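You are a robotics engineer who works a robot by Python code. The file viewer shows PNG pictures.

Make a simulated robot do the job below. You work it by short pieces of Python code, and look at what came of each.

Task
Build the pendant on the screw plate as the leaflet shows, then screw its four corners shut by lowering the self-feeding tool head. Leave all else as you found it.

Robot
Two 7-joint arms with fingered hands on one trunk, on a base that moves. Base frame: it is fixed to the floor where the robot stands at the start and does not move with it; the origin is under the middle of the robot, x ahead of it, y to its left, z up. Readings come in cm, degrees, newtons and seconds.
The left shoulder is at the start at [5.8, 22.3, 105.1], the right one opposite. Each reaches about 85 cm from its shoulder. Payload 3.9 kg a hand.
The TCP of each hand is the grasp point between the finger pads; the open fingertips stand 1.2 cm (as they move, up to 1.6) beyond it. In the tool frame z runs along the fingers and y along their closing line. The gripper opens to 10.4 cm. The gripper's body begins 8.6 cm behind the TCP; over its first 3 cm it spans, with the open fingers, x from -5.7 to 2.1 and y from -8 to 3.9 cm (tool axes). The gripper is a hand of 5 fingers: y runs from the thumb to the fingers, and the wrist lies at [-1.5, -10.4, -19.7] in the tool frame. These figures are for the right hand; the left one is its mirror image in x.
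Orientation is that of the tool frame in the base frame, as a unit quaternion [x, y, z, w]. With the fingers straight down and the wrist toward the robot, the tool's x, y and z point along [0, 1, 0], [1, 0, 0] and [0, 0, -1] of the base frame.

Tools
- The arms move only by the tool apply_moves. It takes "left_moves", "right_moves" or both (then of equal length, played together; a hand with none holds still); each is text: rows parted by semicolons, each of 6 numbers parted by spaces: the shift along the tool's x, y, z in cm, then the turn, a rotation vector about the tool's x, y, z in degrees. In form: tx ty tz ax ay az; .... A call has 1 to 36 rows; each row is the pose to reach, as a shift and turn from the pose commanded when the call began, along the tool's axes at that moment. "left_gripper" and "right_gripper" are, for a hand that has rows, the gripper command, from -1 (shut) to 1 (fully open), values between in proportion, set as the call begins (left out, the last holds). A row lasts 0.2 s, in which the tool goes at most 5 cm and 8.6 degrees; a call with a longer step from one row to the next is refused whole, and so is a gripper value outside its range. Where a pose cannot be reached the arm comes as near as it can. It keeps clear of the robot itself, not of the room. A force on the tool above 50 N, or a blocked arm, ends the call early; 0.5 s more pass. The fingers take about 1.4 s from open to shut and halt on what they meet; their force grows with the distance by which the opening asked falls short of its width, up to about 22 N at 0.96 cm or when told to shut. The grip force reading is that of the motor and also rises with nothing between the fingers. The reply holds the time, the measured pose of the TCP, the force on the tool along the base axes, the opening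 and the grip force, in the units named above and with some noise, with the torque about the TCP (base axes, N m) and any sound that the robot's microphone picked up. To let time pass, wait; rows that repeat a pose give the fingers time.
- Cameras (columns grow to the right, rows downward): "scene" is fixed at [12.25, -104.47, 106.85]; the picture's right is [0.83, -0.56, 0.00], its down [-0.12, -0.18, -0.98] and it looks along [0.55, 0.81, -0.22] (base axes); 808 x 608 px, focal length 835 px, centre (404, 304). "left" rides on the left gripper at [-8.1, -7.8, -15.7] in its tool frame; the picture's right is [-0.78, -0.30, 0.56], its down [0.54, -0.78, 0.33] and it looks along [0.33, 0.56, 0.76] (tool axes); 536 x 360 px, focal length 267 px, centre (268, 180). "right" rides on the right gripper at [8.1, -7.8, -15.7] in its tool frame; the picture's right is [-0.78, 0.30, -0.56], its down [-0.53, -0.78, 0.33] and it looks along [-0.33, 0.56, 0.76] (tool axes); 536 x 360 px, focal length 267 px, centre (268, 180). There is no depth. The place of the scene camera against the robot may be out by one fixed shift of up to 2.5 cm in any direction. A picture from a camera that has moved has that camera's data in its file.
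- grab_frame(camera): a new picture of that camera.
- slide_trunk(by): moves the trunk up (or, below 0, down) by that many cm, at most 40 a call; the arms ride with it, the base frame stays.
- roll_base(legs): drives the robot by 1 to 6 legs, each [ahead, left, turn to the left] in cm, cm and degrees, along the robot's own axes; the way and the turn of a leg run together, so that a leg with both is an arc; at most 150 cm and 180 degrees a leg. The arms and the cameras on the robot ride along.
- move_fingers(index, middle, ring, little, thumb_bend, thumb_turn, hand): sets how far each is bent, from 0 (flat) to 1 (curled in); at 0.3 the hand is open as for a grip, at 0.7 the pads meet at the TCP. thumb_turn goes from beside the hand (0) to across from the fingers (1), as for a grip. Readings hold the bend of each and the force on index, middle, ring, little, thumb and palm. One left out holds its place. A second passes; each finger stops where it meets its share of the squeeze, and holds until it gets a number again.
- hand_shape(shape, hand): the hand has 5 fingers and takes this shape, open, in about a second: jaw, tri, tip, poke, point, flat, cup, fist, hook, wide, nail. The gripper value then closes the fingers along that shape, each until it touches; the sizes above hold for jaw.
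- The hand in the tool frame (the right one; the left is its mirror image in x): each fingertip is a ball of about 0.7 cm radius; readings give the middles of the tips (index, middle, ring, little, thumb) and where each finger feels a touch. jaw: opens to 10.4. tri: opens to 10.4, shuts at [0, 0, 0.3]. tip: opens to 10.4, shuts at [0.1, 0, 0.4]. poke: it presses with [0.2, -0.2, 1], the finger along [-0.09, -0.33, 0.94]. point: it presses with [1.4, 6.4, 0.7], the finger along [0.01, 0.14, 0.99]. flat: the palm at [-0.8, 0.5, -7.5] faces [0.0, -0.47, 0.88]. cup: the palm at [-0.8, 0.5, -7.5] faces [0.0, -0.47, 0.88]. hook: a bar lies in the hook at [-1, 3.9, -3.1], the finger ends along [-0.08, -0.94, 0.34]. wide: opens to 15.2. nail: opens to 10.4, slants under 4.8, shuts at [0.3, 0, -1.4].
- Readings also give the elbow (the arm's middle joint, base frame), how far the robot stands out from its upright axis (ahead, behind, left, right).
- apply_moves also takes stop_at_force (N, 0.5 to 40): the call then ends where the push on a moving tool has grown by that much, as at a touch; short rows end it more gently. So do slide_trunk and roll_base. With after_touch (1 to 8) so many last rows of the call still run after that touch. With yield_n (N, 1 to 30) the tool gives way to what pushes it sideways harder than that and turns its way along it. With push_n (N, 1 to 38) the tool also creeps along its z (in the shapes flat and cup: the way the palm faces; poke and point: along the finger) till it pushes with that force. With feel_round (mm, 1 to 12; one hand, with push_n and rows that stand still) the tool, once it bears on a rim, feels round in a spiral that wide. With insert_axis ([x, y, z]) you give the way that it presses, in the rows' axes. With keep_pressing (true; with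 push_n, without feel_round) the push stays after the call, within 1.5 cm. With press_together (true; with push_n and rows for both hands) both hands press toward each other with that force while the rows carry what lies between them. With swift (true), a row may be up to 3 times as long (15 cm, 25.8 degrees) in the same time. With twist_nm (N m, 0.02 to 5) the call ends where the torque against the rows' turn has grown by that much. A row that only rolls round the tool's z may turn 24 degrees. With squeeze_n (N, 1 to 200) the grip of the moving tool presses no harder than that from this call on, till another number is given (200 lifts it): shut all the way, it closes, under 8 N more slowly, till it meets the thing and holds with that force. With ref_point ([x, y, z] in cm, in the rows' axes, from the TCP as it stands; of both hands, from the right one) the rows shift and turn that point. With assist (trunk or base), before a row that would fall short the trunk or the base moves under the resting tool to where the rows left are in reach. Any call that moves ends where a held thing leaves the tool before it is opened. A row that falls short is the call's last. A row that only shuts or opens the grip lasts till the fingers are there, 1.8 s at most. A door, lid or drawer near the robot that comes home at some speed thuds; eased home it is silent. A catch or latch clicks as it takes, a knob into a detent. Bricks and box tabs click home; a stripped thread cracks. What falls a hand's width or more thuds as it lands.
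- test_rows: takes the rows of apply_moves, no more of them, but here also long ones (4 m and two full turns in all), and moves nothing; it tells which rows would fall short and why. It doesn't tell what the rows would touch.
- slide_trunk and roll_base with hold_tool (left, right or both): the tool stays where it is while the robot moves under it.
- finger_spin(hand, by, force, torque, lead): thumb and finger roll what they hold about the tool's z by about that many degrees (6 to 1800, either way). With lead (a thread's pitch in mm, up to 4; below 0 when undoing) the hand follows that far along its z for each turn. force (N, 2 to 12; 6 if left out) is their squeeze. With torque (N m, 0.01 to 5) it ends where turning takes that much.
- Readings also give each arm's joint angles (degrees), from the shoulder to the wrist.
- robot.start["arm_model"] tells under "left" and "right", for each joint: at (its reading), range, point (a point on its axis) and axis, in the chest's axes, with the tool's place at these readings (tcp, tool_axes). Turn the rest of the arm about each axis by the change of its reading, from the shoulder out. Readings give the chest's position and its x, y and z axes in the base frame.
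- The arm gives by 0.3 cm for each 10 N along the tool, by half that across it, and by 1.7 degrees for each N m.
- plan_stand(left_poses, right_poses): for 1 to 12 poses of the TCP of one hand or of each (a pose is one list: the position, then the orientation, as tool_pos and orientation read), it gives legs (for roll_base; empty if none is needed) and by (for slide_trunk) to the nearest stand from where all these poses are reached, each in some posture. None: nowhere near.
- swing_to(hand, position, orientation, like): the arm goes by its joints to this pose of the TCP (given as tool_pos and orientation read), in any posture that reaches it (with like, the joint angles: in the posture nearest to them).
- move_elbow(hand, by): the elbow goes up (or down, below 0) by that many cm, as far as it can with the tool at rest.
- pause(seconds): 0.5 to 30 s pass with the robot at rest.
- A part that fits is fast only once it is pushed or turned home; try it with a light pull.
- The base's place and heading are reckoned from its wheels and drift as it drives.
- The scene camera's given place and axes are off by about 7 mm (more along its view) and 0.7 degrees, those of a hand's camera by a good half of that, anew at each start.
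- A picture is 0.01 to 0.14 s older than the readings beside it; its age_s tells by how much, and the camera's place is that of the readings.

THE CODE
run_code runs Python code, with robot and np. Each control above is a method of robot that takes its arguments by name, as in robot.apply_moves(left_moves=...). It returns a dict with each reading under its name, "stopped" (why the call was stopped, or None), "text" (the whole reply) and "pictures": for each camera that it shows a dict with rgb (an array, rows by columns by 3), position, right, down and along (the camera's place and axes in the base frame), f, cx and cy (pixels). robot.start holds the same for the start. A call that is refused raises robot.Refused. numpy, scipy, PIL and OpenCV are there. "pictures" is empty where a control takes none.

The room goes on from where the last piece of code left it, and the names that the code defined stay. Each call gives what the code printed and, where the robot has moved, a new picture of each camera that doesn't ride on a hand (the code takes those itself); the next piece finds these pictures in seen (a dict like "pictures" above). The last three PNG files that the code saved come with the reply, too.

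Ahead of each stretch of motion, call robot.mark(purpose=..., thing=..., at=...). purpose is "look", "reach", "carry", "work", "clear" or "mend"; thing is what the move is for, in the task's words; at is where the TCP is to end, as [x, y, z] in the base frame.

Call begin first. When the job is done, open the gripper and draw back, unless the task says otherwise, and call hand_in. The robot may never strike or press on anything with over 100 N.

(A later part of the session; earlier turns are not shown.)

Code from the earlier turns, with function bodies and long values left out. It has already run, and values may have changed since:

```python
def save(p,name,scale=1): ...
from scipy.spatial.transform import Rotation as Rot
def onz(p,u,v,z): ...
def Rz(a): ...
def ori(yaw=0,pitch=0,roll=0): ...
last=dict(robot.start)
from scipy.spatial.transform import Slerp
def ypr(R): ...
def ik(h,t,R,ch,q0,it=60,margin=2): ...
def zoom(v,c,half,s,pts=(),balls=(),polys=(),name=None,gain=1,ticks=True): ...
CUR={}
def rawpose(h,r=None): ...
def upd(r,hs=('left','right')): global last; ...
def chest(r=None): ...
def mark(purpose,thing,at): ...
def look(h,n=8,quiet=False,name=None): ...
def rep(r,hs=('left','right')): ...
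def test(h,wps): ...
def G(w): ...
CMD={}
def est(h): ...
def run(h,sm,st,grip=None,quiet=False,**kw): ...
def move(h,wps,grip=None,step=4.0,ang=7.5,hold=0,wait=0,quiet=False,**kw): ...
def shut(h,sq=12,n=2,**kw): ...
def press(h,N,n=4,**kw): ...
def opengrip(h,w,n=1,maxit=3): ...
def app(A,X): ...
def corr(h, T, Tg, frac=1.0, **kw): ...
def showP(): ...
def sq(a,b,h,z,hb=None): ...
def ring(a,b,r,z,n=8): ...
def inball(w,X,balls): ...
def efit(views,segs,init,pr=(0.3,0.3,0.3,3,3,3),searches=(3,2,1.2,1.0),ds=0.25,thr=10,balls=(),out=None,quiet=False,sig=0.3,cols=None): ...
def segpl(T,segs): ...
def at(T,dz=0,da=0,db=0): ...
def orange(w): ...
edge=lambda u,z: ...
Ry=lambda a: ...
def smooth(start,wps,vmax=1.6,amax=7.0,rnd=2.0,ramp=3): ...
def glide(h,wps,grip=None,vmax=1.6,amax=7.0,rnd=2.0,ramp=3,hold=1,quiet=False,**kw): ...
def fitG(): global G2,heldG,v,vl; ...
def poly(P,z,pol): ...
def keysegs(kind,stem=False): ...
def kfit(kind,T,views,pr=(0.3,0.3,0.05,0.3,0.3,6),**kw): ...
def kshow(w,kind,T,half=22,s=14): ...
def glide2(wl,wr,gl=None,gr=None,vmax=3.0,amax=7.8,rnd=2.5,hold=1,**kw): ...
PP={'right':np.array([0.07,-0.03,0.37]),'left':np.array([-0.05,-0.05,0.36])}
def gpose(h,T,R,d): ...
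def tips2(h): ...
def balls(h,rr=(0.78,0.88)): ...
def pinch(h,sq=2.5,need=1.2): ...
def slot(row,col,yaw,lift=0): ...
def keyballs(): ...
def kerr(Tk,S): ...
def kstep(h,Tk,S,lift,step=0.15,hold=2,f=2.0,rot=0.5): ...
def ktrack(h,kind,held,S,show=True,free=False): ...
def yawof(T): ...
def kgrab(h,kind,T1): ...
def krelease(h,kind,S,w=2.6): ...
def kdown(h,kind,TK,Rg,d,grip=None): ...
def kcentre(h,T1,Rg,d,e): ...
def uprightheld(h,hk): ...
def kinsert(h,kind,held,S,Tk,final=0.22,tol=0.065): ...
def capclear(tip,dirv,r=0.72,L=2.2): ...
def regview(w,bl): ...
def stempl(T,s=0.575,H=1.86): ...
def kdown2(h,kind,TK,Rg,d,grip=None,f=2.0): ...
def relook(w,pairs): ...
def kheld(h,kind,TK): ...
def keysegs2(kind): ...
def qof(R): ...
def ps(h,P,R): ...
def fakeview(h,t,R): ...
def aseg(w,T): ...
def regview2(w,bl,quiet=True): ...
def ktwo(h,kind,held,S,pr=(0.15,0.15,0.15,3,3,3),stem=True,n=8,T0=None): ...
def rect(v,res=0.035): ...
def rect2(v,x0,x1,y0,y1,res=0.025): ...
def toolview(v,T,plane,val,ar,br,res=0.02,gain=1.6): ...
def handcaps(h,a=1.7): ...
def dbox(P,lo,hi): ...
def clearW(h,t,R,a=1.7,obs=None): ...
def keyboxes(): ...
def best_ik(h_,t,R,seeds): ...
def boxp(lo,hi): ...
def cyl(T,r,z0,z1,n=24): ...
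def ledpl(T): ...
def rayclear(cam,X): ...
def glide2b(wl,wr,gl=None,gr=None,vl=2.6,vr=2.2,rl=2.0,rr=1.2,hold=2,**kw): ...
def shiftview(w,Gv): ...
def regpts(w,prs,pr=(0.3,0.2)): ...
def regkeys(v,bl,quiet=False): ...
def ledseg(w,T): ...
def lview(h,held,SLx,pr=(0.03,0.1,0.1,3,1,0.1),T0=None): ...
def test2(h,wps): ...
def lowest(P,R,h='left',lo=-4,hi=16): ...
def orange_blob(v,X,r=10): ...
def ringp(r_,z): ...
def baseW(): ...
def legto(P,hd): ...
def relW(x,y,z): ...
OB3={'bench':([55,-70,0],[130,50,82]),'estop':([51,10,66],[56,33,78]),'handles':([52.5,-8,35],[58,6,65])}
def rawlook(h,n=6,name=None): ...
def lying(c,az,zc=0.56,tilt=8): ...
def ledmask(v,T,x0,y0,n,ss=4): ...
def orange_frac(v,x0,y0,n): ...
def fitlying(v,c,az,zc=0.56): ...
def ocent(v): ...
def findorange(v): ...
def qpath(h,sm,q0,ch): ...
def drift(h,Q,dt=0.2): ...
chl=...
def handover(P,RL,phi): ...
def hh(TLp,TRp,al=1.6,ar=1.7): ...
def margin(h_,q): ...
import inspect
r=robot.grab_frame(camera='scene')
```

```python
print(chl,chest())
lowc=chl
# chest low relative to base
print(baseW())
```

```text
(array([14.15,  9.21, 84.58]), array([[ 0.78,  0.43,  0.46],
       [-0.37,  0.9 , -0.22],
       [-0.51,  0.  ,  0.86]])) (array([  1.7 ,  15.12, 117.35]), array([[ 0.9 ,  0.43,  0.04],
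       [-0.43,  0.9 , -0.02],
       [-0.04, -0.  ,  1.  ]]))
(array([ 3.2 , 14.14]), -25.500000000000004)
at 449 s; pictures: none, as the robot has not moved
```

```python
pb,ab=baseW();Hb=Rz(ab);crel=Hb.T@(chl[0]-np.r_[pb,0]);Crel=Hb.T@chl[1]
print(crel)
def chlow(P,hd): return (np.r_[P,0]+Rz(hd)@crel,Rz(hd)@Crel)
LEDW=np.array([38.57,25.37])
seeds=[[20,10,0,20,0,0,0],[30,10,-60,20,90,-30,0],[30,10,60,20,-90,30,0],[30,10,-60,20,0,30,90],[30,10,0,20,-60,-30,-60],[40,20,-40,30,120,-20,-100]]
def reach(P,hd,t,R):
    c=chlow(P,hd);best=None
    for q0 in seeds:
        q,e,Pj=ik('left',t,R,c,np.array(q0,float),it=80)
        if best is None or e<best[1]: best=(q,e,Pj)
    return best
def relb(P,hd,X): return Rz(hd).T@(np.array(X)-np.r_[P,0])
for yaw in (75,-15,165,-105):
  for pit in (0,):
    for z in (1.3,-0.7):
        R=ori(yaw,pit,0);t=np.r_[LEDW,z];wr=t+R@np.array([1.5,-10.4,-19.7]);cam=t+R@np.array([-8.1,-7.8,-15.7])
        res=[]
        for hd in (-25.5,):
          for rx,ry in ((19,27),(21,25),(17,28),(23,23)):
            P=wr[:2]-Rz(hd)[:2,:2]@np.array([rx,ry])
            q,e,Pj=reach(P,hd,t,R)
            print(yaw,z,(rx,ry),'base',np.round(P,1),'e %.2f'%e,np.round(q),'camr %.1f'%np.linalg.norm(cam[:2]-P),'tcpr %.1f'%np.linalg.norm(t[:2]-P))
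```

```text
[12.01  0.26 84.58]
75 1.3 (19, 27) base [ 5.7 -0.5] e 0.00 [ 38. -10. 106.  30.  -0.  18.  -7.] camr 42.0 tcpr 41.8
75 1.3 (21, 25) base [4.7 2.2] e 0.00 [ 45.  -9. 128.  30. -31.  22.   4.] camr 41.9 tcpr 41.0
75 1.3 (17, 28) base [ 7.  -2.2] e 0.00 [ 19.   1.  17.  30. 111.  35. -33.] camr 41.4 tcpr 41.9
75 1.3 (23, 23) base [3.8 4.9] e 0.00 [ 25.  -1.   6.  28. 119.  44. -32.] camr 42.0 tcpr 40.4
75 -0.7 (19, 27) base [ 5.7 -0.5] e 0.74 [34.  6. 84.  4. 20. 35. -6.] camr 42.0 tcpr 41.8
75 -0.7 (21, 25) base [4.7 2.2] e 0.78 [36.  4. 90.  4. 17. 38. -8.] camr 41.9 tcpr 41.0
75 -0.7 (17, 28) base [ 7.  -2.2] e 0.76 [ 32.   6. 145.   4. -40.  33.  -6.] camr 41.4 tcpr 41.9
75 -0.7 (23, 23) base [3.8 4.9] e 0.90 [ 37.   1.  17.   4.  93.  37. -12.] camr 42.0 tcpr 40.4
-15 1.3 (19, 27) base [ 0.1 13.3] e 0.00 [  23.   -6.   42.   30.  121.  -22. -149.] camr 29.5 tcpr 40.3
-15 1.3 (21, 25) base [-0.8 16. ] e 0.00 [22.  0.  8. 30.  0. 16.  2.] camr 30.0 tcpr 40.5
-15 1.3 (17, 28) base [ 1.5 11.6] e 0.00 [  21.   -5.   41.   30.  122.  -24. -148.] camr 28.6 tcpr 39.5
-15 1.3 (23, 23) base [-1.7 18.7] e 0.00 [ 27.  -7.  33.  28. -38.  17.  16.] camr 30.7 tcpr 40.9
-15 -0.7 (19, 27) base [ 0.1 13.3] e 0.77 [ 35.   4.  55.   4. -48.  33.   4.] camr 29.5 tcpr 40.3
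-15 -0.7 (21, 25) base [-0.8 16. ] e 0.79 [ 37.   3.  51.   4. -40.  32.   0.] camr 30.0 tcpr 40.5
-15 -0.7 (17, 28) base [ 1.5 11.6] e 0.75 [ 34.   5.  29.   4. -23.  36.   6.] camr 28.6 tcpr 39.5
-15 -0.7 (23, 23) base [-1.7 18.7] e 0.95 [ 39.   1.  69.   4. -56.  30.  -4.] camr 30.7 tcpr 40.9
165 1.3 (19, 27) base [19.5  5. ] e 0.00 [  46.   12. -145.   30.  -34.   28.    8.] camr 38.9 tcpr 27.9
165 1.3 (21, 25) base [18.5  7.7] e 0.00 [  33.   16.  -78.   30.   74.  -45. -160.] camr 37.8 tcpr 26.7
165 1.3 (17, 28) base [20.8  3.3] e 0.00 [  18.    8.  -10.   30. -159.   54.    2.] camr 39.1 tcpr 28.3
165 1.3 (23, 23) base [17.6 10.4] e 0.00 [  49.    8. -144.   28.  -38.   32.   14.] camr 37.0 tcpr 25.8
165 -0.7 (19, 27) base [19.5  5. ] e 0.65 [ 33.   0.  73.   7. -55. -42. 170.] camr 38.9 tcpr 27.9
165 -0.7 (21, 25) base [18.5  7.7] e 0.70 [ 37.  -2. 106.  10. -88. -41. 170.] camr 37.8 tcpr 26.7
165 -0.7 (17, 28) base [20.8  3.3] e 0.73 [ 33.   6.  43.   4. -28. -37. 170.] camr 39.1 tcpr 28.3
165 -0.7 (23, 23) base [17.6 10.4] e 0.85 [  37.    5.  -87.   11.   90.  -42. -170.] camr 37.0 tcpr 25.8
-105 1.3 (19, 27) base [13.9 18.8] e 0.00 [  23.   13.  -36.   30.  115.  -32. -151.] camr 24.8 tcpr 25.5
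-105 1.3 (21, 25) base [13.  21.5] e 0.00 [ 35.  16. -86.  30.  -2.  23.  10.] camr 23.9 tcpr 25.9
-105 1.3 (17, 28) base [15.3 17.1] e 0.00 [ 27.  18. -66.  30. -23.  27.  13.] camr 25.0 tcpr 24.7
-105 1.3 (23, 23) base [12.  24.2] e 0.00 [  28.    9.  -40.   28.  112.  -29. -145.] camr 23.4 tcpr 26.5
-105 -0.7 (19, 27) base [13.9 18.8] e 0.74 [  35.    4.   23.    4. -107.   39.    5.] camr 24.8 tcpr 25.5
-105 -0.7 (21, 25) base [13.  21.5] e 0.76 [  36.    2.   20.    4. -107.   37.    8.] camr 23.9 tcpr 25.9
-105 -0.7 (17, 28) base [15.3 17.1] e 0.73 [  33.    5.   25.    4. -107.   40.    3.] camr 25.0 tcpr 24.7
-105 -0.7 (23, 23) base [12.  24.2] e 0.95 [  40.    0.   15.    4. -102.   35.    8.] camr 23.4 tcpr 26.5
at 449 s; pictures: none, as the robot has not moved
```

```python
Pn=np.array([5.4,0.3]);hd=-25.5
d=np.r_[Pn-pb,0]
chn=(chest()[0]+d,chest()[1])
t0,R0_=rawpose('left');st=(t0+d,R0_)
wps=[((43,13,88),ori(-62)),((39.5,23,70),ori(8)),((38.6,25.4,49),ori(75))]
sm=smooth(st,[(np.array(p,float),R) for p,R in wps],3.4,7.8,4,3);print(len(sm))
q=np.array(last['left_joint angles'])
for i,(p,Q) in enumerate(sm):
    q,e,Pj=ik('left',p,Q,chn,q)
    if i%2==0 or i==len(sm)-1: print(i,np.round(p,1),np.round(ypr(Q)),np.round(q),round(e,2),'elb',np.round(Pj[3]),{k:v[0] for k,v in clearW('left',p,Q,1.9,OB3).items()})
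cl=chlow(Pn,hd)
for s in np.linspace(0,1,5)[1:]:
    c=(chn[0]*(1-s)+cl[0]*s,Slerp([0,1],Rot.from_matrix([chn[1],cl[1]]))(s).as_matrix())
    q,e,Pj=ik('left',np.array([38.6,25.4,49-29*s]),ori(75),c,q);print(s,np.round(q),round(e,2),np.round(Pj[3]))
for z in (15,10,5,3,1.3,0.9):
    q,e,Pj=ik('left',np.array([38.6,25.4,z]),ori(75),cl,q);print(z,np.round(q),round(e,2),np.round(Pj[3]),np.round(relb(Pn,hd,Pj[3])),np.round(relb(Pn,hd,Pj[5])))
print(legto(Pn,hd))
```

```text
27
0 [45.9  1.6 94.6] [-113.    0.    0.] [ 45.  55. -36. 118.  96. -82. -37.] 0.02 elb [ 41.  37. 104.] {'bench': 14.0, 'estop': 17.25, 'handles': 29.03, 'leaf': 33.55}
2 [45.2  4.5 93. ] [-101.    0.    0.] [ 35.  64. -33. 126.  91. -72. -28.] 0.0 elb [ 38.  42. 105.] {'bench': 13.4, 'estop': 15.21, 'handles': 27.68, 'leaf': 36.15}
4 [44.3  7.8 91. ] [-85.   0.   0.] [ 22.  78. -29. 133.  84. -55. -15.] 0.0 elb [ 34.  47. 110.] {'bench': 12.87, 'estop': 13.57, 'handles': 26.11, 'leaf': 39.47}
6 [43.5 11.2 89. ] [-70.   0.  -0.] [ 10.  94. -31. 139.  68. -36.   9.] 0.0 elb [ 32.  49. 118.] {'bench': 11.64, 'estop': 11.96, 'handles': 24.58, 'leaf': 42.45}
8 [42.6 14.  86.1] [-55.  -0.   0.] [ 10.  99. -44. 142.  36. -30.  46.] 0.26 elb [ 32.  49. 121.] {'bench': 9.93, 'estop': 9.88, 'handles': 22.69, 'leaf': 44.64}
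10 [41.9 16.2 82.2] [-39.  -0.   0.] [ 14.  95. -59. 142.   9. -38.  75.] 0.44 elb [ 32.  49. 119.] {'bench': 8.69, 'estop': 7.84, 'handles': 20.44, 'leaf': 46.65}
12 [41.1 18.4 78.3] [-24.  -0.   0.] [ 11.  89. -67. 141.  -6. -52.  94.] 0.0 elb [ 32.  49. 115.] {'bench': 9.35, 'estop': 6.37, 'handles': 19.14, 'leaf': 49.25}
14 [40.3 20.6 74.4] [-9. -0.  0.] [  8.  83. -70. 137. -12. -64. 108.] 0.0 elb [ 32.  49. 111.] {'bench': 10.46, 'estop': 6.46, 'handles': 19.02, 'leaf': 51.89}
16 [39.6 22.6 70.4] [ 6. -0.  0.] [  5.  76. -71. 131. -13. -73. 120.] 0.0 elb [ 31.  48. 107.] {'bench': 11.08, 'estop': 7.08, 'handles': 19.98, 'leaf': 50.6}
18 [39.3 23.5 65.7] [22. -0.  0.] [  3.  67. -70. 122. -10. -80. 129.] 0.0 elb [ 30.  46. 103.] {'bench': 11.53, 'estop': 7.53, 'handles': 20.55, 'leaf': 48.68}
20 [39.1 24.  61. ] [37. -0.  0.] [  3.  58. -67. 112.  -6. -83. 137.] 0.0 elb [29. 44. 98.] {'bench': 12.1, 'estop': 8.11, 'handles': 18.04, 'leaf': 47.43}
22 [38.9 24.6 56.2] [52. -0.  0.] [  2.  49. -64.  99.  -1. -84. 145.] 0.0 elb [28. 41. 95.] {'bench': 12.49, 'estop': 8.49, 'handles': 13.7, 'leaf': 47.42}
24 [38.7 25.1 51.4] [67. -0.  0.] [  3.  41. -60.  85.   4. -83. 151.] 0.0 elb [27. 38. 91.] {'bench': 9.82, 'estop': 5.82, 'handles': 11.0, 'leaf': 48.78}
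26 [38.6 25.4 49. ] [75. -0.  0.] [  3.  37. -58.  77.   6. -81. 154.] 0.0 elb [26. 36. 90.] {'bench': 8.59, 'estop': 4.72, 'handles': 10.69, 'leaf': 49.96}
0.25 [  5.  40. -56.  85.   4. -83. 156.] 0.0 [28. 37. 82.]
0.5 [  6.  42. -54.  91.   2. -85. 159.] 0.0 [29. 37. 75.]
0.75 [  8.  45. -53.  96.  -1. -86. 161.] 0.0 [30. 38. 67.]
1.0 [  9.  46. -51. 101.  -3. -87. 163.] 0.0 [32. 38. 60.]
15 [ 12.  40. -53.  88.  -5. -80. 163.] 0.0 [31. 35. 58.] [ 8. 43. 58.] [20. 26. 35.]
10 [ 16.  33. -54.  72.  -7. -72. 163.] 0.01 [31. 32. 55.] [ 9. 39. 55.] [20. 26. 30.]
5 [ 21.  25. -55.  53.  -9. -61. 164.] 0.0 [31. 27. 53.] [11. 35. 53.] [20. 26. 25.]
3 [ 24.  21. -56.  42. -10. -56. 165.] 0.01 [31. 24. 52.] [12. 33. 52.] [20. 26. 23.]
1.3 [ 27.  16. -56.  30. -11. -50. 166.] 0.02 [31. 21. 51.] [14. 30. 51.] [20. 26. 21.]
0.9 [ 28.  14. -57.  26. -12. -48. 167.] 0.0 [31. 20. 50.] [15. 29. 50.] [20. 26. 21.]
[7.95, -11.55, 0.0]
at 449 s; pictures: none, as the robot has not moved
```

```python
mark('mend','orange LED',(38.6,25.4,49))
r=upd(robot.roll_base(legs=[legto(Pn,hd)]));CMD.clear();rep(r);print(baseW())
wps=[((43,13,88),ori(-62)),((39.5,23,70),ori(8)),((38.6,25.4,49),ori(75))]
test('left',wps)
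```

```text
left t=450.4 [46.12  0.75 94.8 ] ypr [-115.82    0.14   -0.07] F [-0.64 -0.41  0.9 ] T [0.01 0.02 0.  ] w 0.03 g 2.8 ff [0.0, 0.0, 0.0, 0.0, 0.1, 0.0] q [46.3, 53.4, -36.8, 117.3, 96.2, -83.9, -39.0] elb [ 42.06  36.49 103.69]
right t=450.4 [ 37.09 -31.47  97.45] ypr [12.52  0.02 -5.03] F [0.07 0.21 0.6 ] T [ 0.02 -0.01 -0.02] w 1.76 g 0.1 ff [0.0, 0.0, 0.0, 0.0, 0.0, 0.0] q [62.0, 52.6, -54.2, 128.0, 60.0, -79.0, 27.1] elb [  4.43 -51.54 107.56]
(array([5.94, 0.42]), -25.3)
TEST every row is in reach
at 450 s; pictures: scene
```

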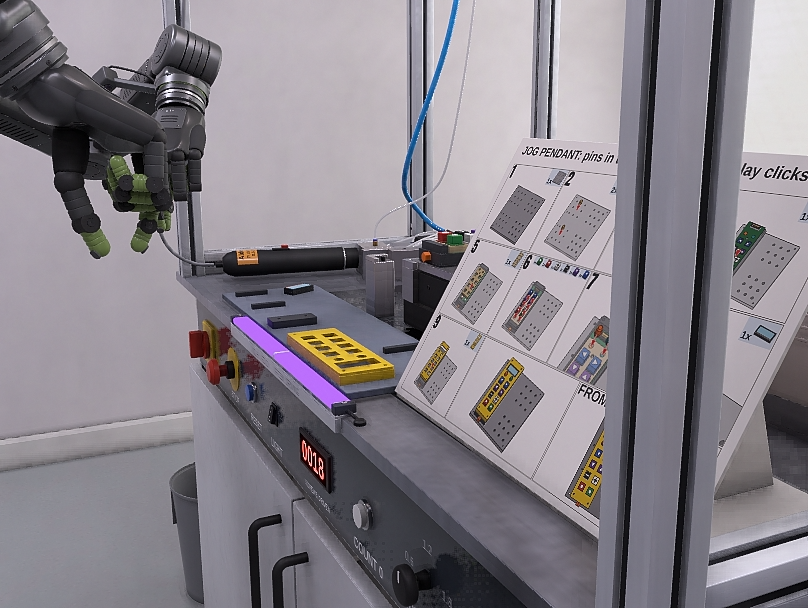

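```python
mark('mend','orange LED',(38.6,25.4,49))
r=glide('left',wps,grip=G(3.0),vmax=3.4,amax=7.8,rnd=4,hold=1)
v=rawlook('left',4,'l.png');b=orange_blob(v,np.r_[LEDW,0.56],20);print(b,onz(v,*b,0.56) if b else None)
```

```text
left t=456.3 [38.55 25.43 49.  ] ypr [74.85 -0.18 -0.27] F [ 0.33 -0.15 -0.5 ] T [-0.    0.02  0.  ] w 3.04 g 0.0 ff [0.0, 0.1, 0.0, 0.0, 0.0, 0.1] q [4.5, 37.9, -60.6, 77.8, 7.4, -80.5, 156.0] elb [26.99 35.92 90.44]
(np.float64(398.99801047120417), np.float64(274.86251308900523)) [38.5  25.2   0.56]
at 456 s; pictures: scene, l.png
```

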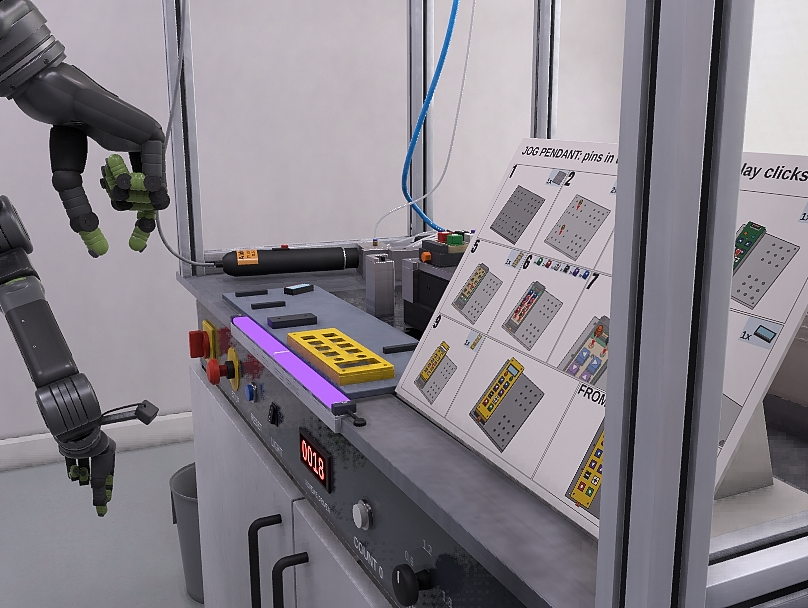

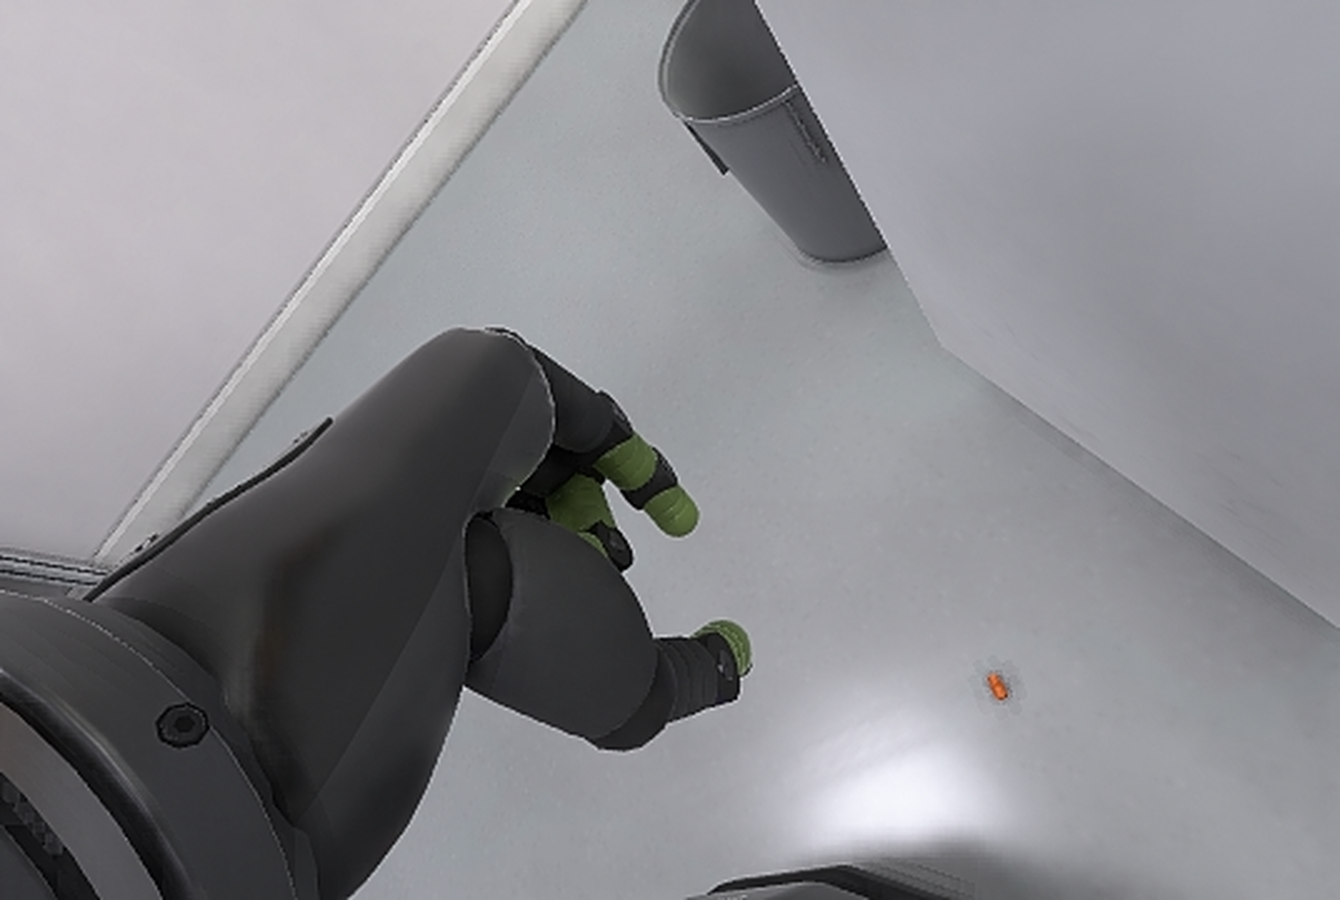

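```python
mark('mend','orange LED',(38.5,25.3,4))
r=upd(robot.slide_trunk(by=-28.8));CMD.clear();rep(r);print(chest())
v=rawlook('left',6,'l.png');b=orange_blob(v,np.r_[LEDW,0.56],20);X=onz(v,*b,0.56);print(X)
c,az=fitlying(v,X,-105);print(fitlying(v,X,75))
zoom(v,b,16,20,polys=ledpl(lying(c,az)),name='z.png');
```

```text
left t=460.5 [38.84 25.62 20.35] ypr [74.71  0.07 -0.34] F [-1.   -0.06  0.5 ] T [ 0.01  0.04 -0.03] w 3.04 g 0.1 ff [0.0, 0.0, 0.1, 0.1, 0.1, 0.0] q [-11.2, 19.9, -11.0, 101.9, -25.1, -78.0, 130.6] elb [16.01 32.17 58.3 ]
right t=460.5 [ 37.88 -31.75  58.24] ypr [ 13.33 -10.44   3.31] F [-1.18  0.42 -0.8 ] T [-0.01 -0.03  0.03] w 1.76 g 0.1 ff [0.0, 0.1, 0.0, 0.0, 0.0, 0.0] q [68.7, 52.1, -39.8, 142.7, 62.2, -91.8, 33.3] elb [ 12.07 -55.01  67.09]
  >> the right hand was carried 1.0 cm aside 
(array([16.61, -4.71, 84.56]), array([[ 0.78,  0.43,  0.46],
       [-0.37,  0.9 , -0.22],
       [-0.51,  0.  ,  0.86]]))
[38.42 25.29  0.56]
cap [38.34 24.94] az -108.0 cost 1.1
cap [38.55 25.67] az 76.7 cost 5.7
(array([38.55, 25.67]), np.float64(76.66969869911765))
at 460 s; pictures: scene, l.png, z.png
```

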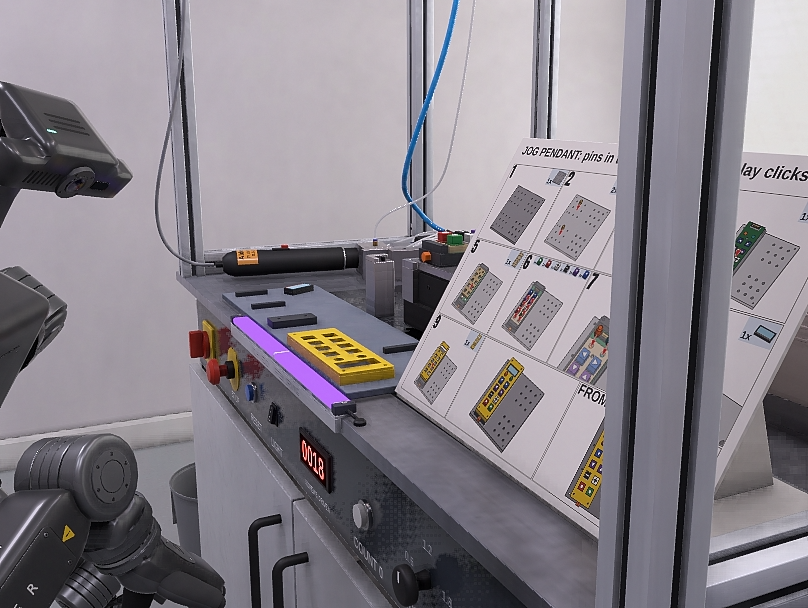

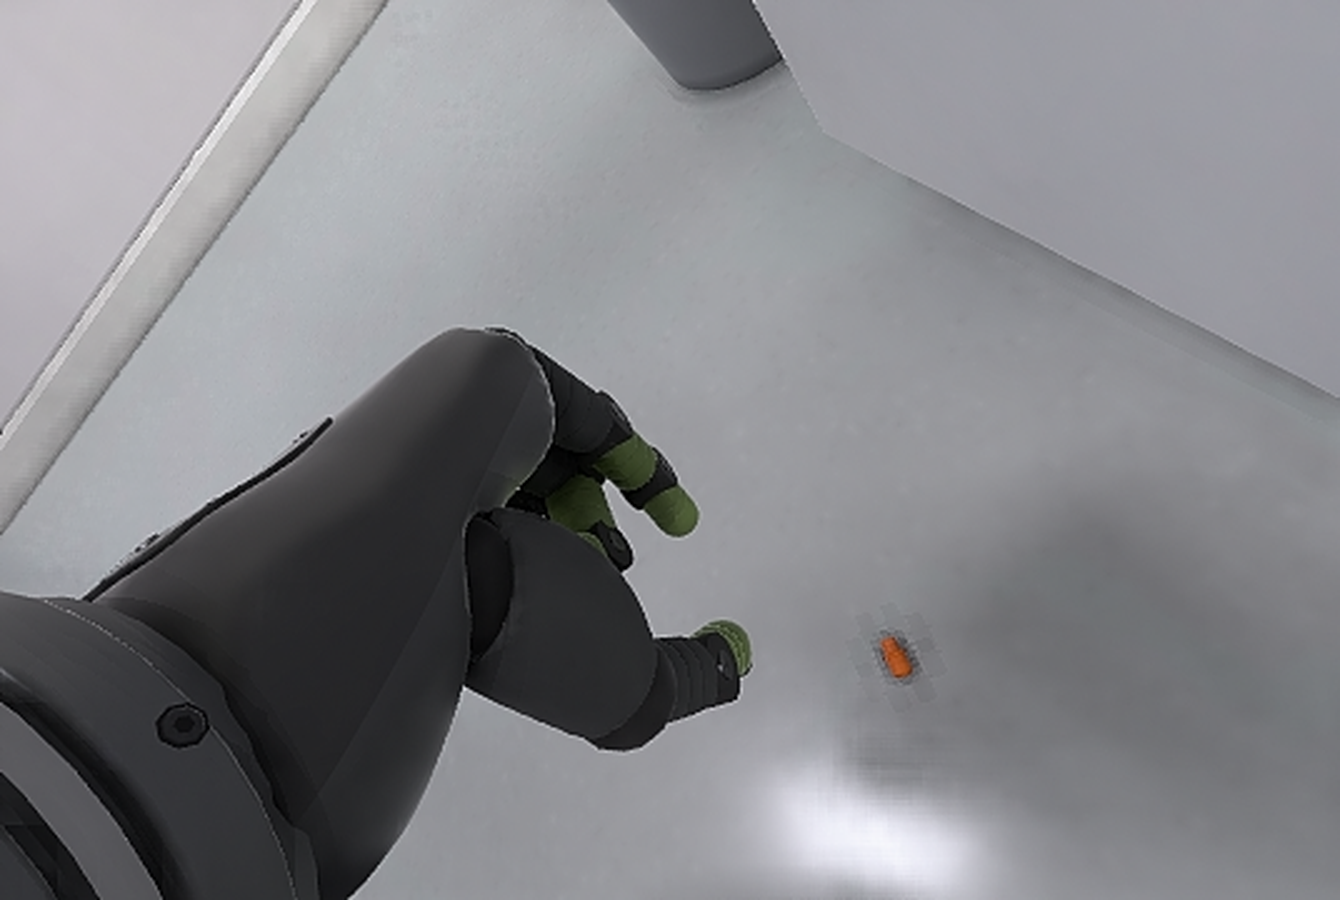

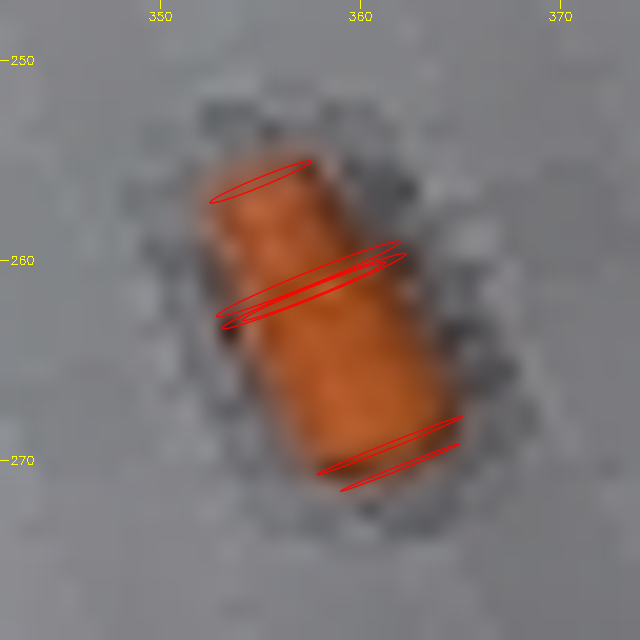

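```python
Tl=lying(c,az);M=app(Tl,[0,0,-0.97]);print(M)
Rg=ori(az+180,1.0,0)
test('left',[((M[0],M[1],z),Rg) for z in (16,12,8,5,3.3,2,1.3,1.0)])
r=glide('left',[((M[0],M[1],3.4),Rg)],vmax=2.2,hold=2)
v=rawlook('left',8,'l.png');b=orange_blob(v,M,20);X=onz(v,*b,0.56);print(X)
c,az=fitlying(v,c,az)
zoom(v,b,40,10,polys=ledpl(lying(c,az)),balls=[(p,0.72) for p in tips2('left')],name='z.png');print(tips2('left'))
```

```text
[38.47 25.33  0.62]
TEST every row is in reach
left t=462.9 [38.31 25.16  3.28] ypr [72.38  0.81  0.07] F [-0.33  0.15  0.1 ] T [-0.02  0.02 -0.02] w 3.04 g 0.1 ff [0.0, 0.0, 0.0, 0.0, 0.0, 0.0] q [13.8, 9.9, -17.4, 44.3, -39.0, -51.1, 148.5] elb [24.46 21.9  50.99]
  >> left_mean force [-0.21, 0.01, 0.0]
[38.41 25.42  0.56]
cap [38.33 25.03] az -108.7 cost 9.8
[[38.89 27.33  2.86]
 [37.58 23.    2.91]]
at 463 s; pictures: scene, l.png, z.png
```

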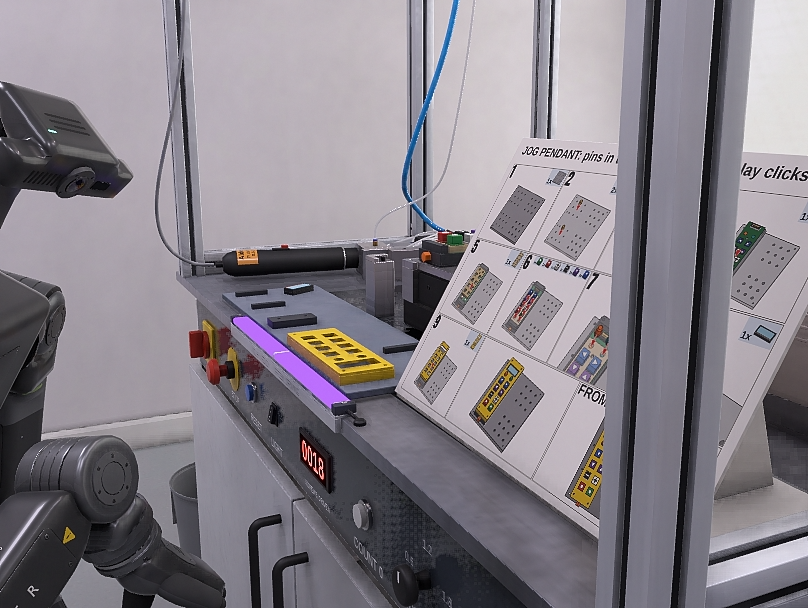

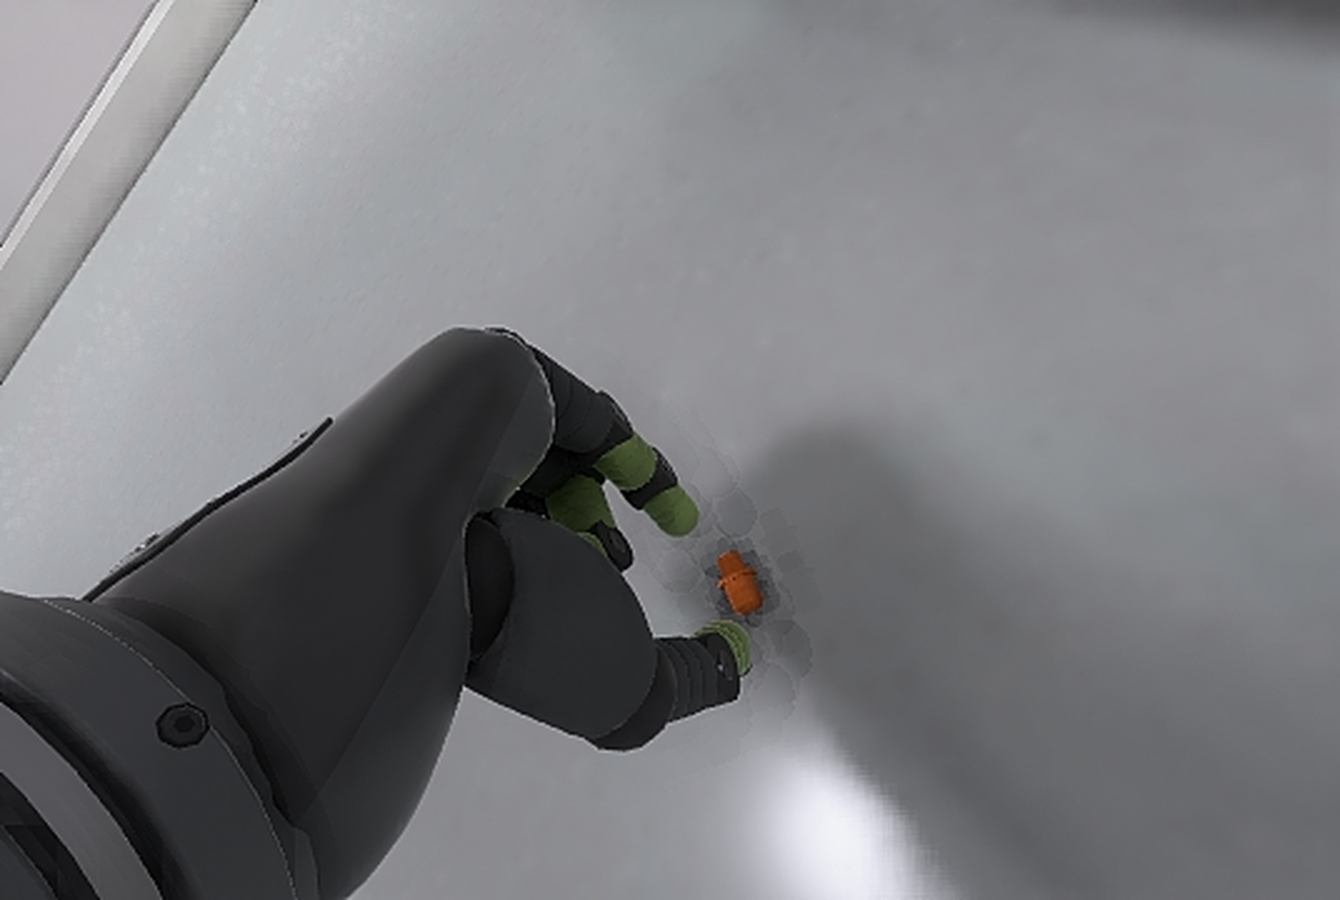

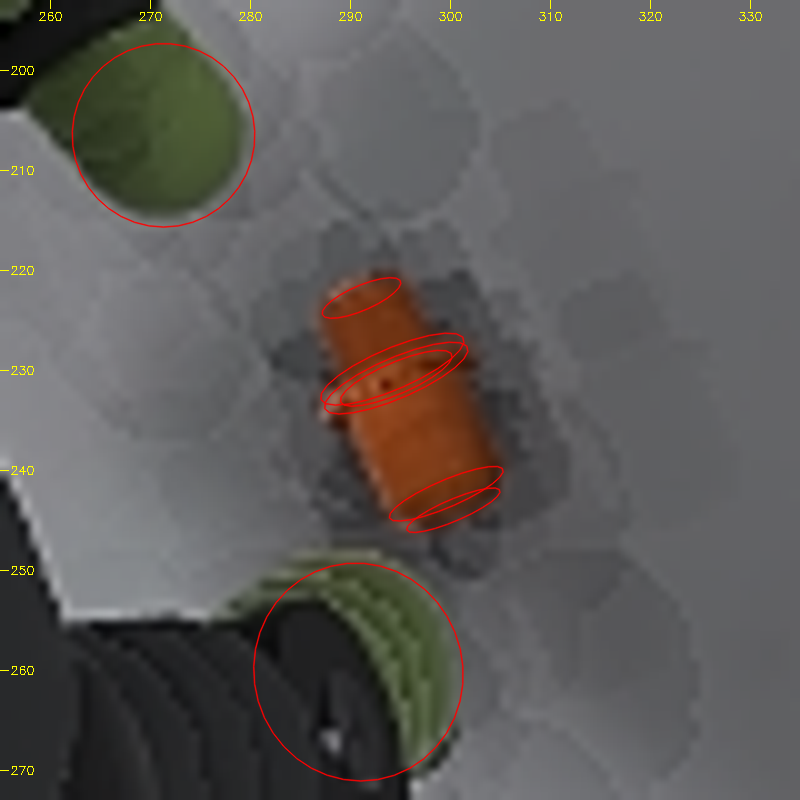

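```python
Tl=lying(c,az);M=app(Tl,[0,0,-0.97]);print(M,last['left_fingertips'])
Rg=ori(az+180,0.3,0);tg=np.r_[M[:2],0]-Rg@np.array([0,-0.02,0]);
r=move('left',[((tg[0],tg[1],1.9),Rg)],grip=G(2.6),step=0.6,hold=1)
r=move('left',[((tg[0],tg[1],1.1),Rg)],step=0.16,stop_at_force=2.0)
v=rawlook('left',8,'l.png');b=orange_blob(v,M,20)
c,az=fitlying(v,c,az)
zoom(v,b,40,10,polys=ledpl(lying(c,az)),balls=[(p,0.72) for p in tips2('left')],name='z.png');print(tips2('left'),CUR['left'][0])
```

```text
[38.47 25.42  0.62] [[0.0, 2.21, 0.46], [0.75, -0.42, -4.68], [2.54, -0.7, -5.49], [3.75, -0.77, -6.23], [-0.05, -2.31, 0.34]]
left t=464.0 [38.5  25.37  1.93] ypr [71.18 -0.17  0.19] F [0.07 0.21 0.8 ] T [-0.03 -0.01  0.03] w 2.74 g 0.1 ff [0.0, 0.1, 0.0, 0.0, 0.1, 0.0] q [17.3, 9.3, -18.3, 36.4, -40.7, -46.6, 150.9] elb [25.99 20.67 50.58]
STOPPED: stopped in row 6 (left hand): the force on the tool changed by as much as was asked; the commanded pose now lies on the row's line, as far along as the tool got
left t=466.0 [38.44 25.45  1.22] ypr [71.18 -0.17  0.19] F [-0.23  0.77 -0.7 ] T [-0.04 -0.01  0.03] w 2.84 g 0.1 ff [0.0, 0.1, 0.0, 0.0, 0.1, 0.0] q [19.7, 8.6, -18.9, 31.2, -42.3, -44.6, 153.6] elb [27.1  19.81 50.16]
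  >> stopped in row 6 (left hand) the force on the tool changed by as much as was asked; the commanded pose now lies on the row's line, as far along as the tool got
cap [38.4  24.94] az -108.5 cost 16.7
[[39.25 27.25  0.76]
 [37.83 23.47  0.9 ]] [38.48 25.41  1.23]
at 466 s; pictures: scene, l.png, z.png
```

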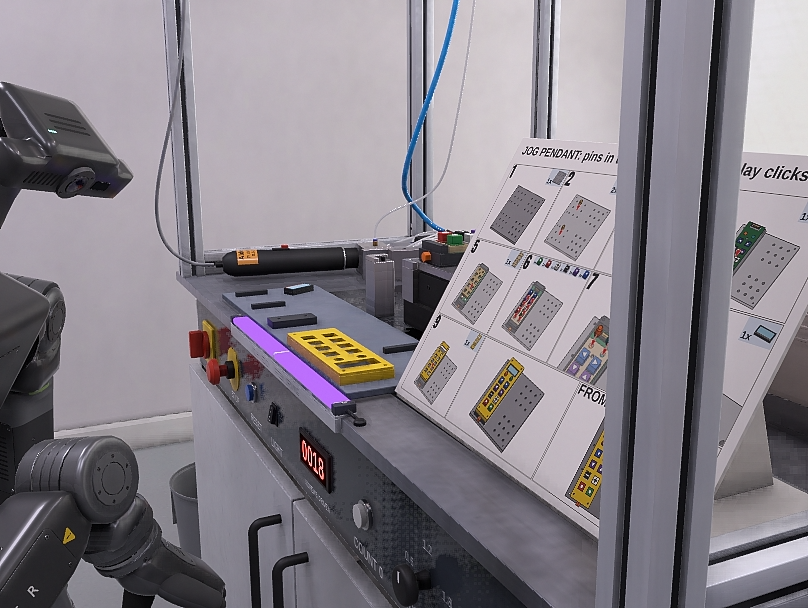

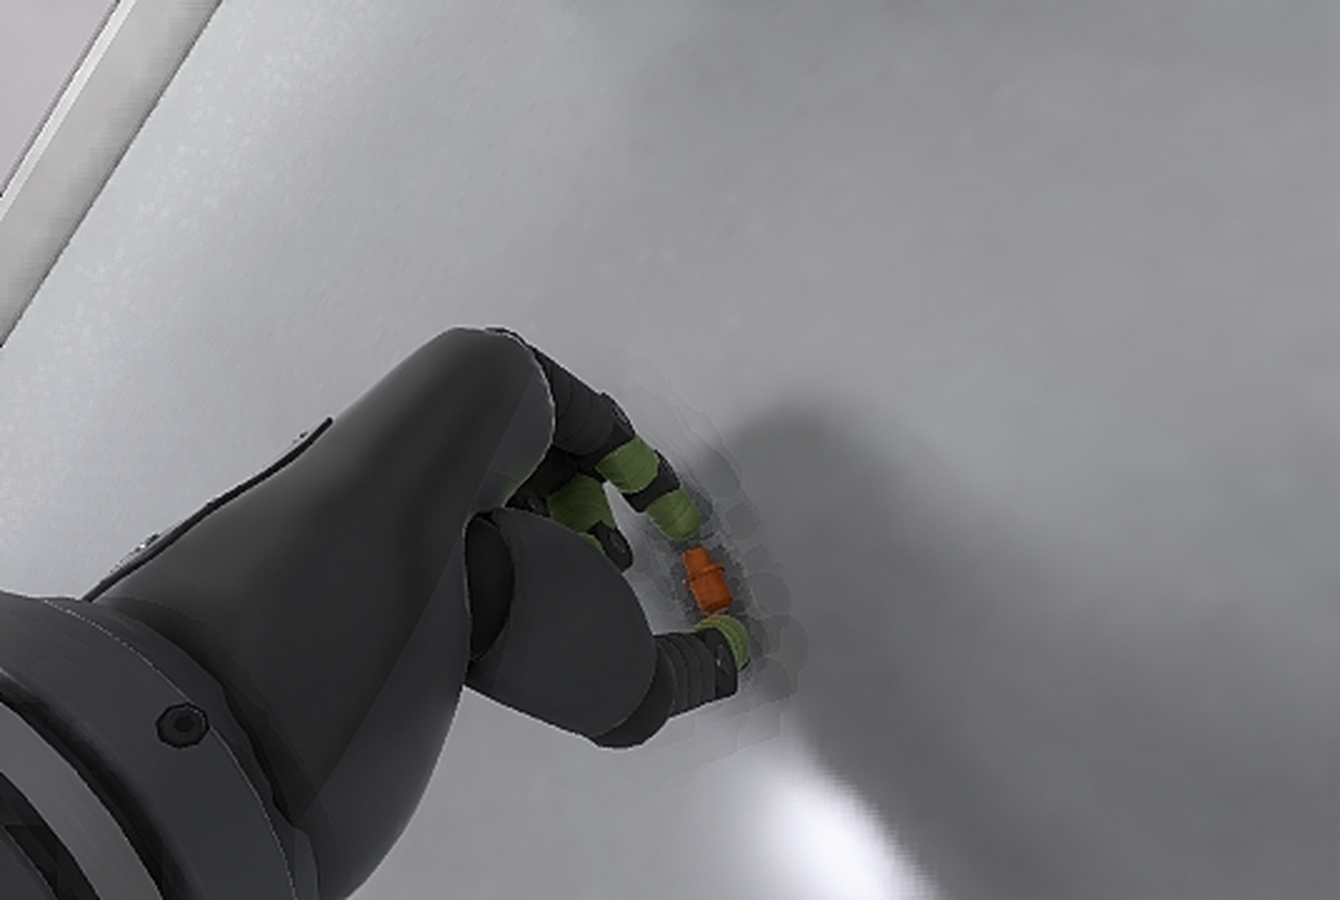

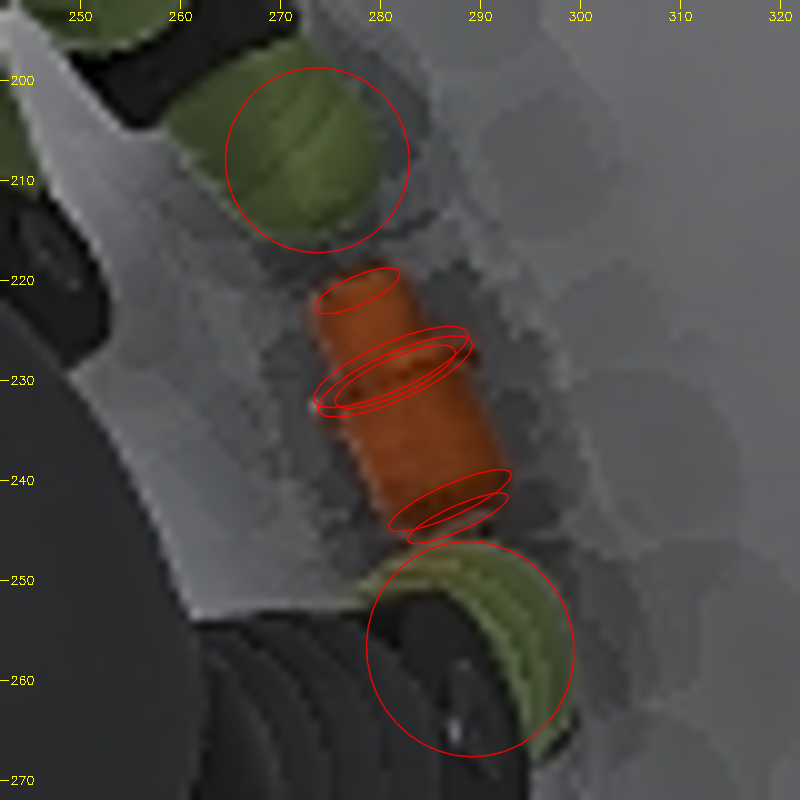

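```python
n=np.array([np.sin(np.radians(az+180)),-np.cos(np.radians(az+180))]);dd=np.array([-n[1],n[0]])
for nm,uv,z in (('idx',(271.6,207.2),0.78),('th',(289.6,257.5),0.92)):
    X=onz(v,*uv,z);print(nm,X,'lat',(X[:2]-c)@n,'ax',(X[:2]-c)@dd)
fs=[];ts=[];ps=[]
r=upd(robot.pause(seconds=0.5),());print(r['left_mean force'] if 'left_mean force' in r else r['text'][:1500]);print(r['left_finger forces'],r['left_fingertips'],r.get('left_touch'),rawpose('left'))
print([k for k in r if k.startswith('left')])
zoom(v,b,40,10,gain=1.5,name='z.png');
```

```text
idx [39.16 27.44  0.78] lat -0.06564123825968264 ax 2.6191446111820977
th [37.84 23.39  0.92] lat -0.03140550115652366 ax -1.6441425970133556
[-0.16, 0.06, -0.1]
[0.0, 0.1, 0.1, 0.0, 0.0, 0.1] [[-0.07, 2.02, 0.46], [0.9, -0.49, -4.74], [2.54, -0.7, -5.49], [3.58, -0.81, -6.26], [-0.01, -2.05, 0.33]] None (array([38.46, 25.46,  1.23]), array([[-0.95,  0.32, -0.  ],
       [ 0.32,  0.95, -0.  ],
       [ 0.  , -0.  , -1.  ]]))
['left_tool_pos', 'left_orientation', 'left_contact_force', 'left_mean force', 'left_ft_torque', 'left_grip_width', 'left_grasp_force', 'left_shape', 'left_bend', 'left_finger forces', 'left_fingertips', 'left_joint angles', 'left_elbow']
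at 467 s; pictures: scene, z.png
```

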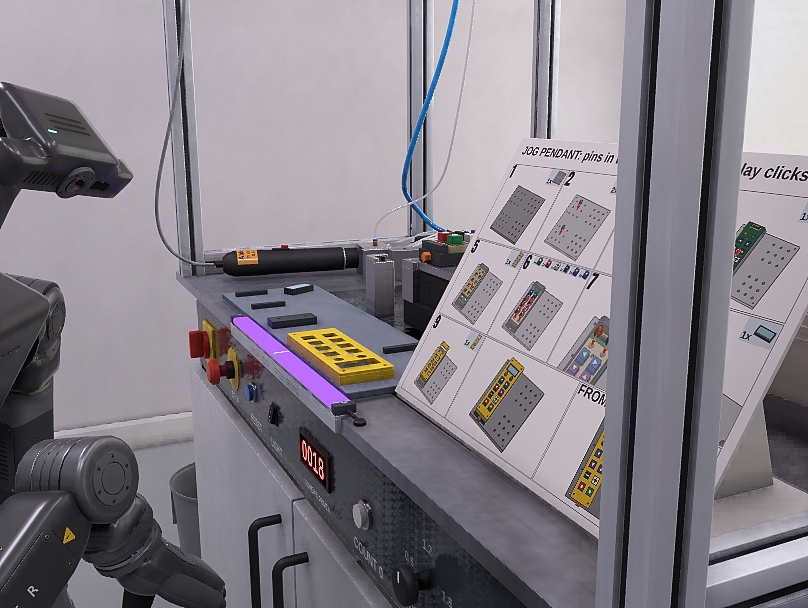

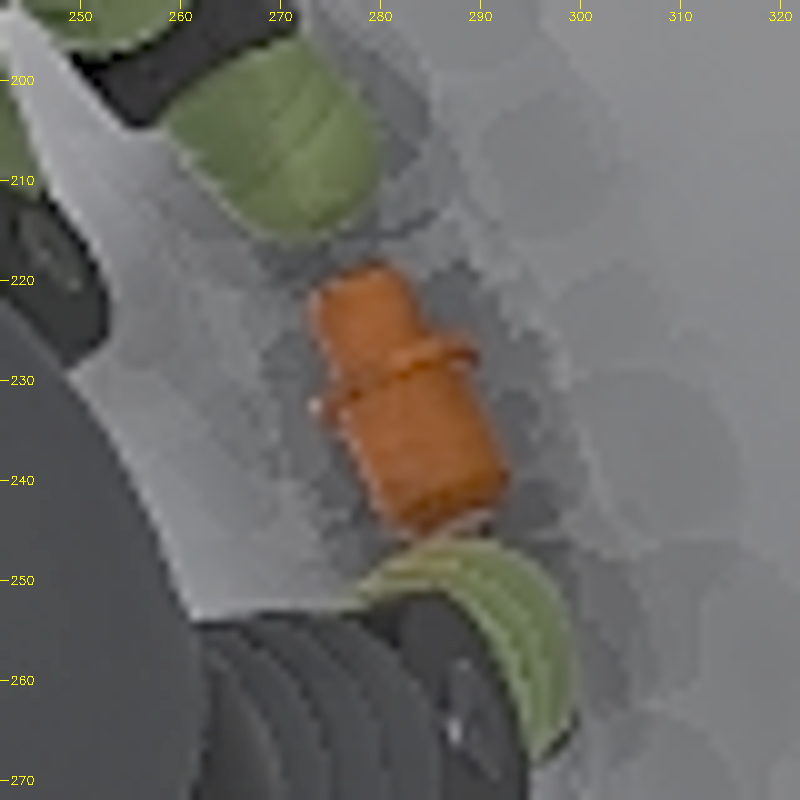

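```python
r=press('left',1.5,4);print(r['left_fingertips'],{k:r[k] for k in r if 'touch' in k})
v=rawlook('left',8);zoom(v,b,40,10,gain=1.5,name='z.png');print(fitlying(v,c,az))
```

```text
left t=467.9 [38.45 25.49  1.22] ypr [71.18 -0.06  0.22] F [-1.38  0.99  3.  ] T [ 0.03 -0.01  0.03] w 2.7 g 0.1 ff [2.6, 0.0, 0.0, 0.1, 0.0, 0.0] q [19.9, 8.5, -18.9, 30.8, -42.5, -44.6, 153.8] elb [27.33 19.68 50.37]
  >> left_mean force [-0.24, 0.61, 2.04]
  >> left_touch [[-0.31, 2.23, 1.16], None, None, None, None]
[[-0.07, 2.02, 0.46], [0.86, -0.35, -4.79], [2.5, -0.65, -5.61], [3.7, -0.77, -6.16], [-0.01, -2.05, 0.33]] {'left_touch': [[-0.31, 2.23, 1.16], None, None, None, None]}
cap [38.45 25.04] az -108.9 cost 18.2
(array([38.45, 25.04]), np.float64(-108.90217854891549))
at 468 s; pictures: scene, z.png
```

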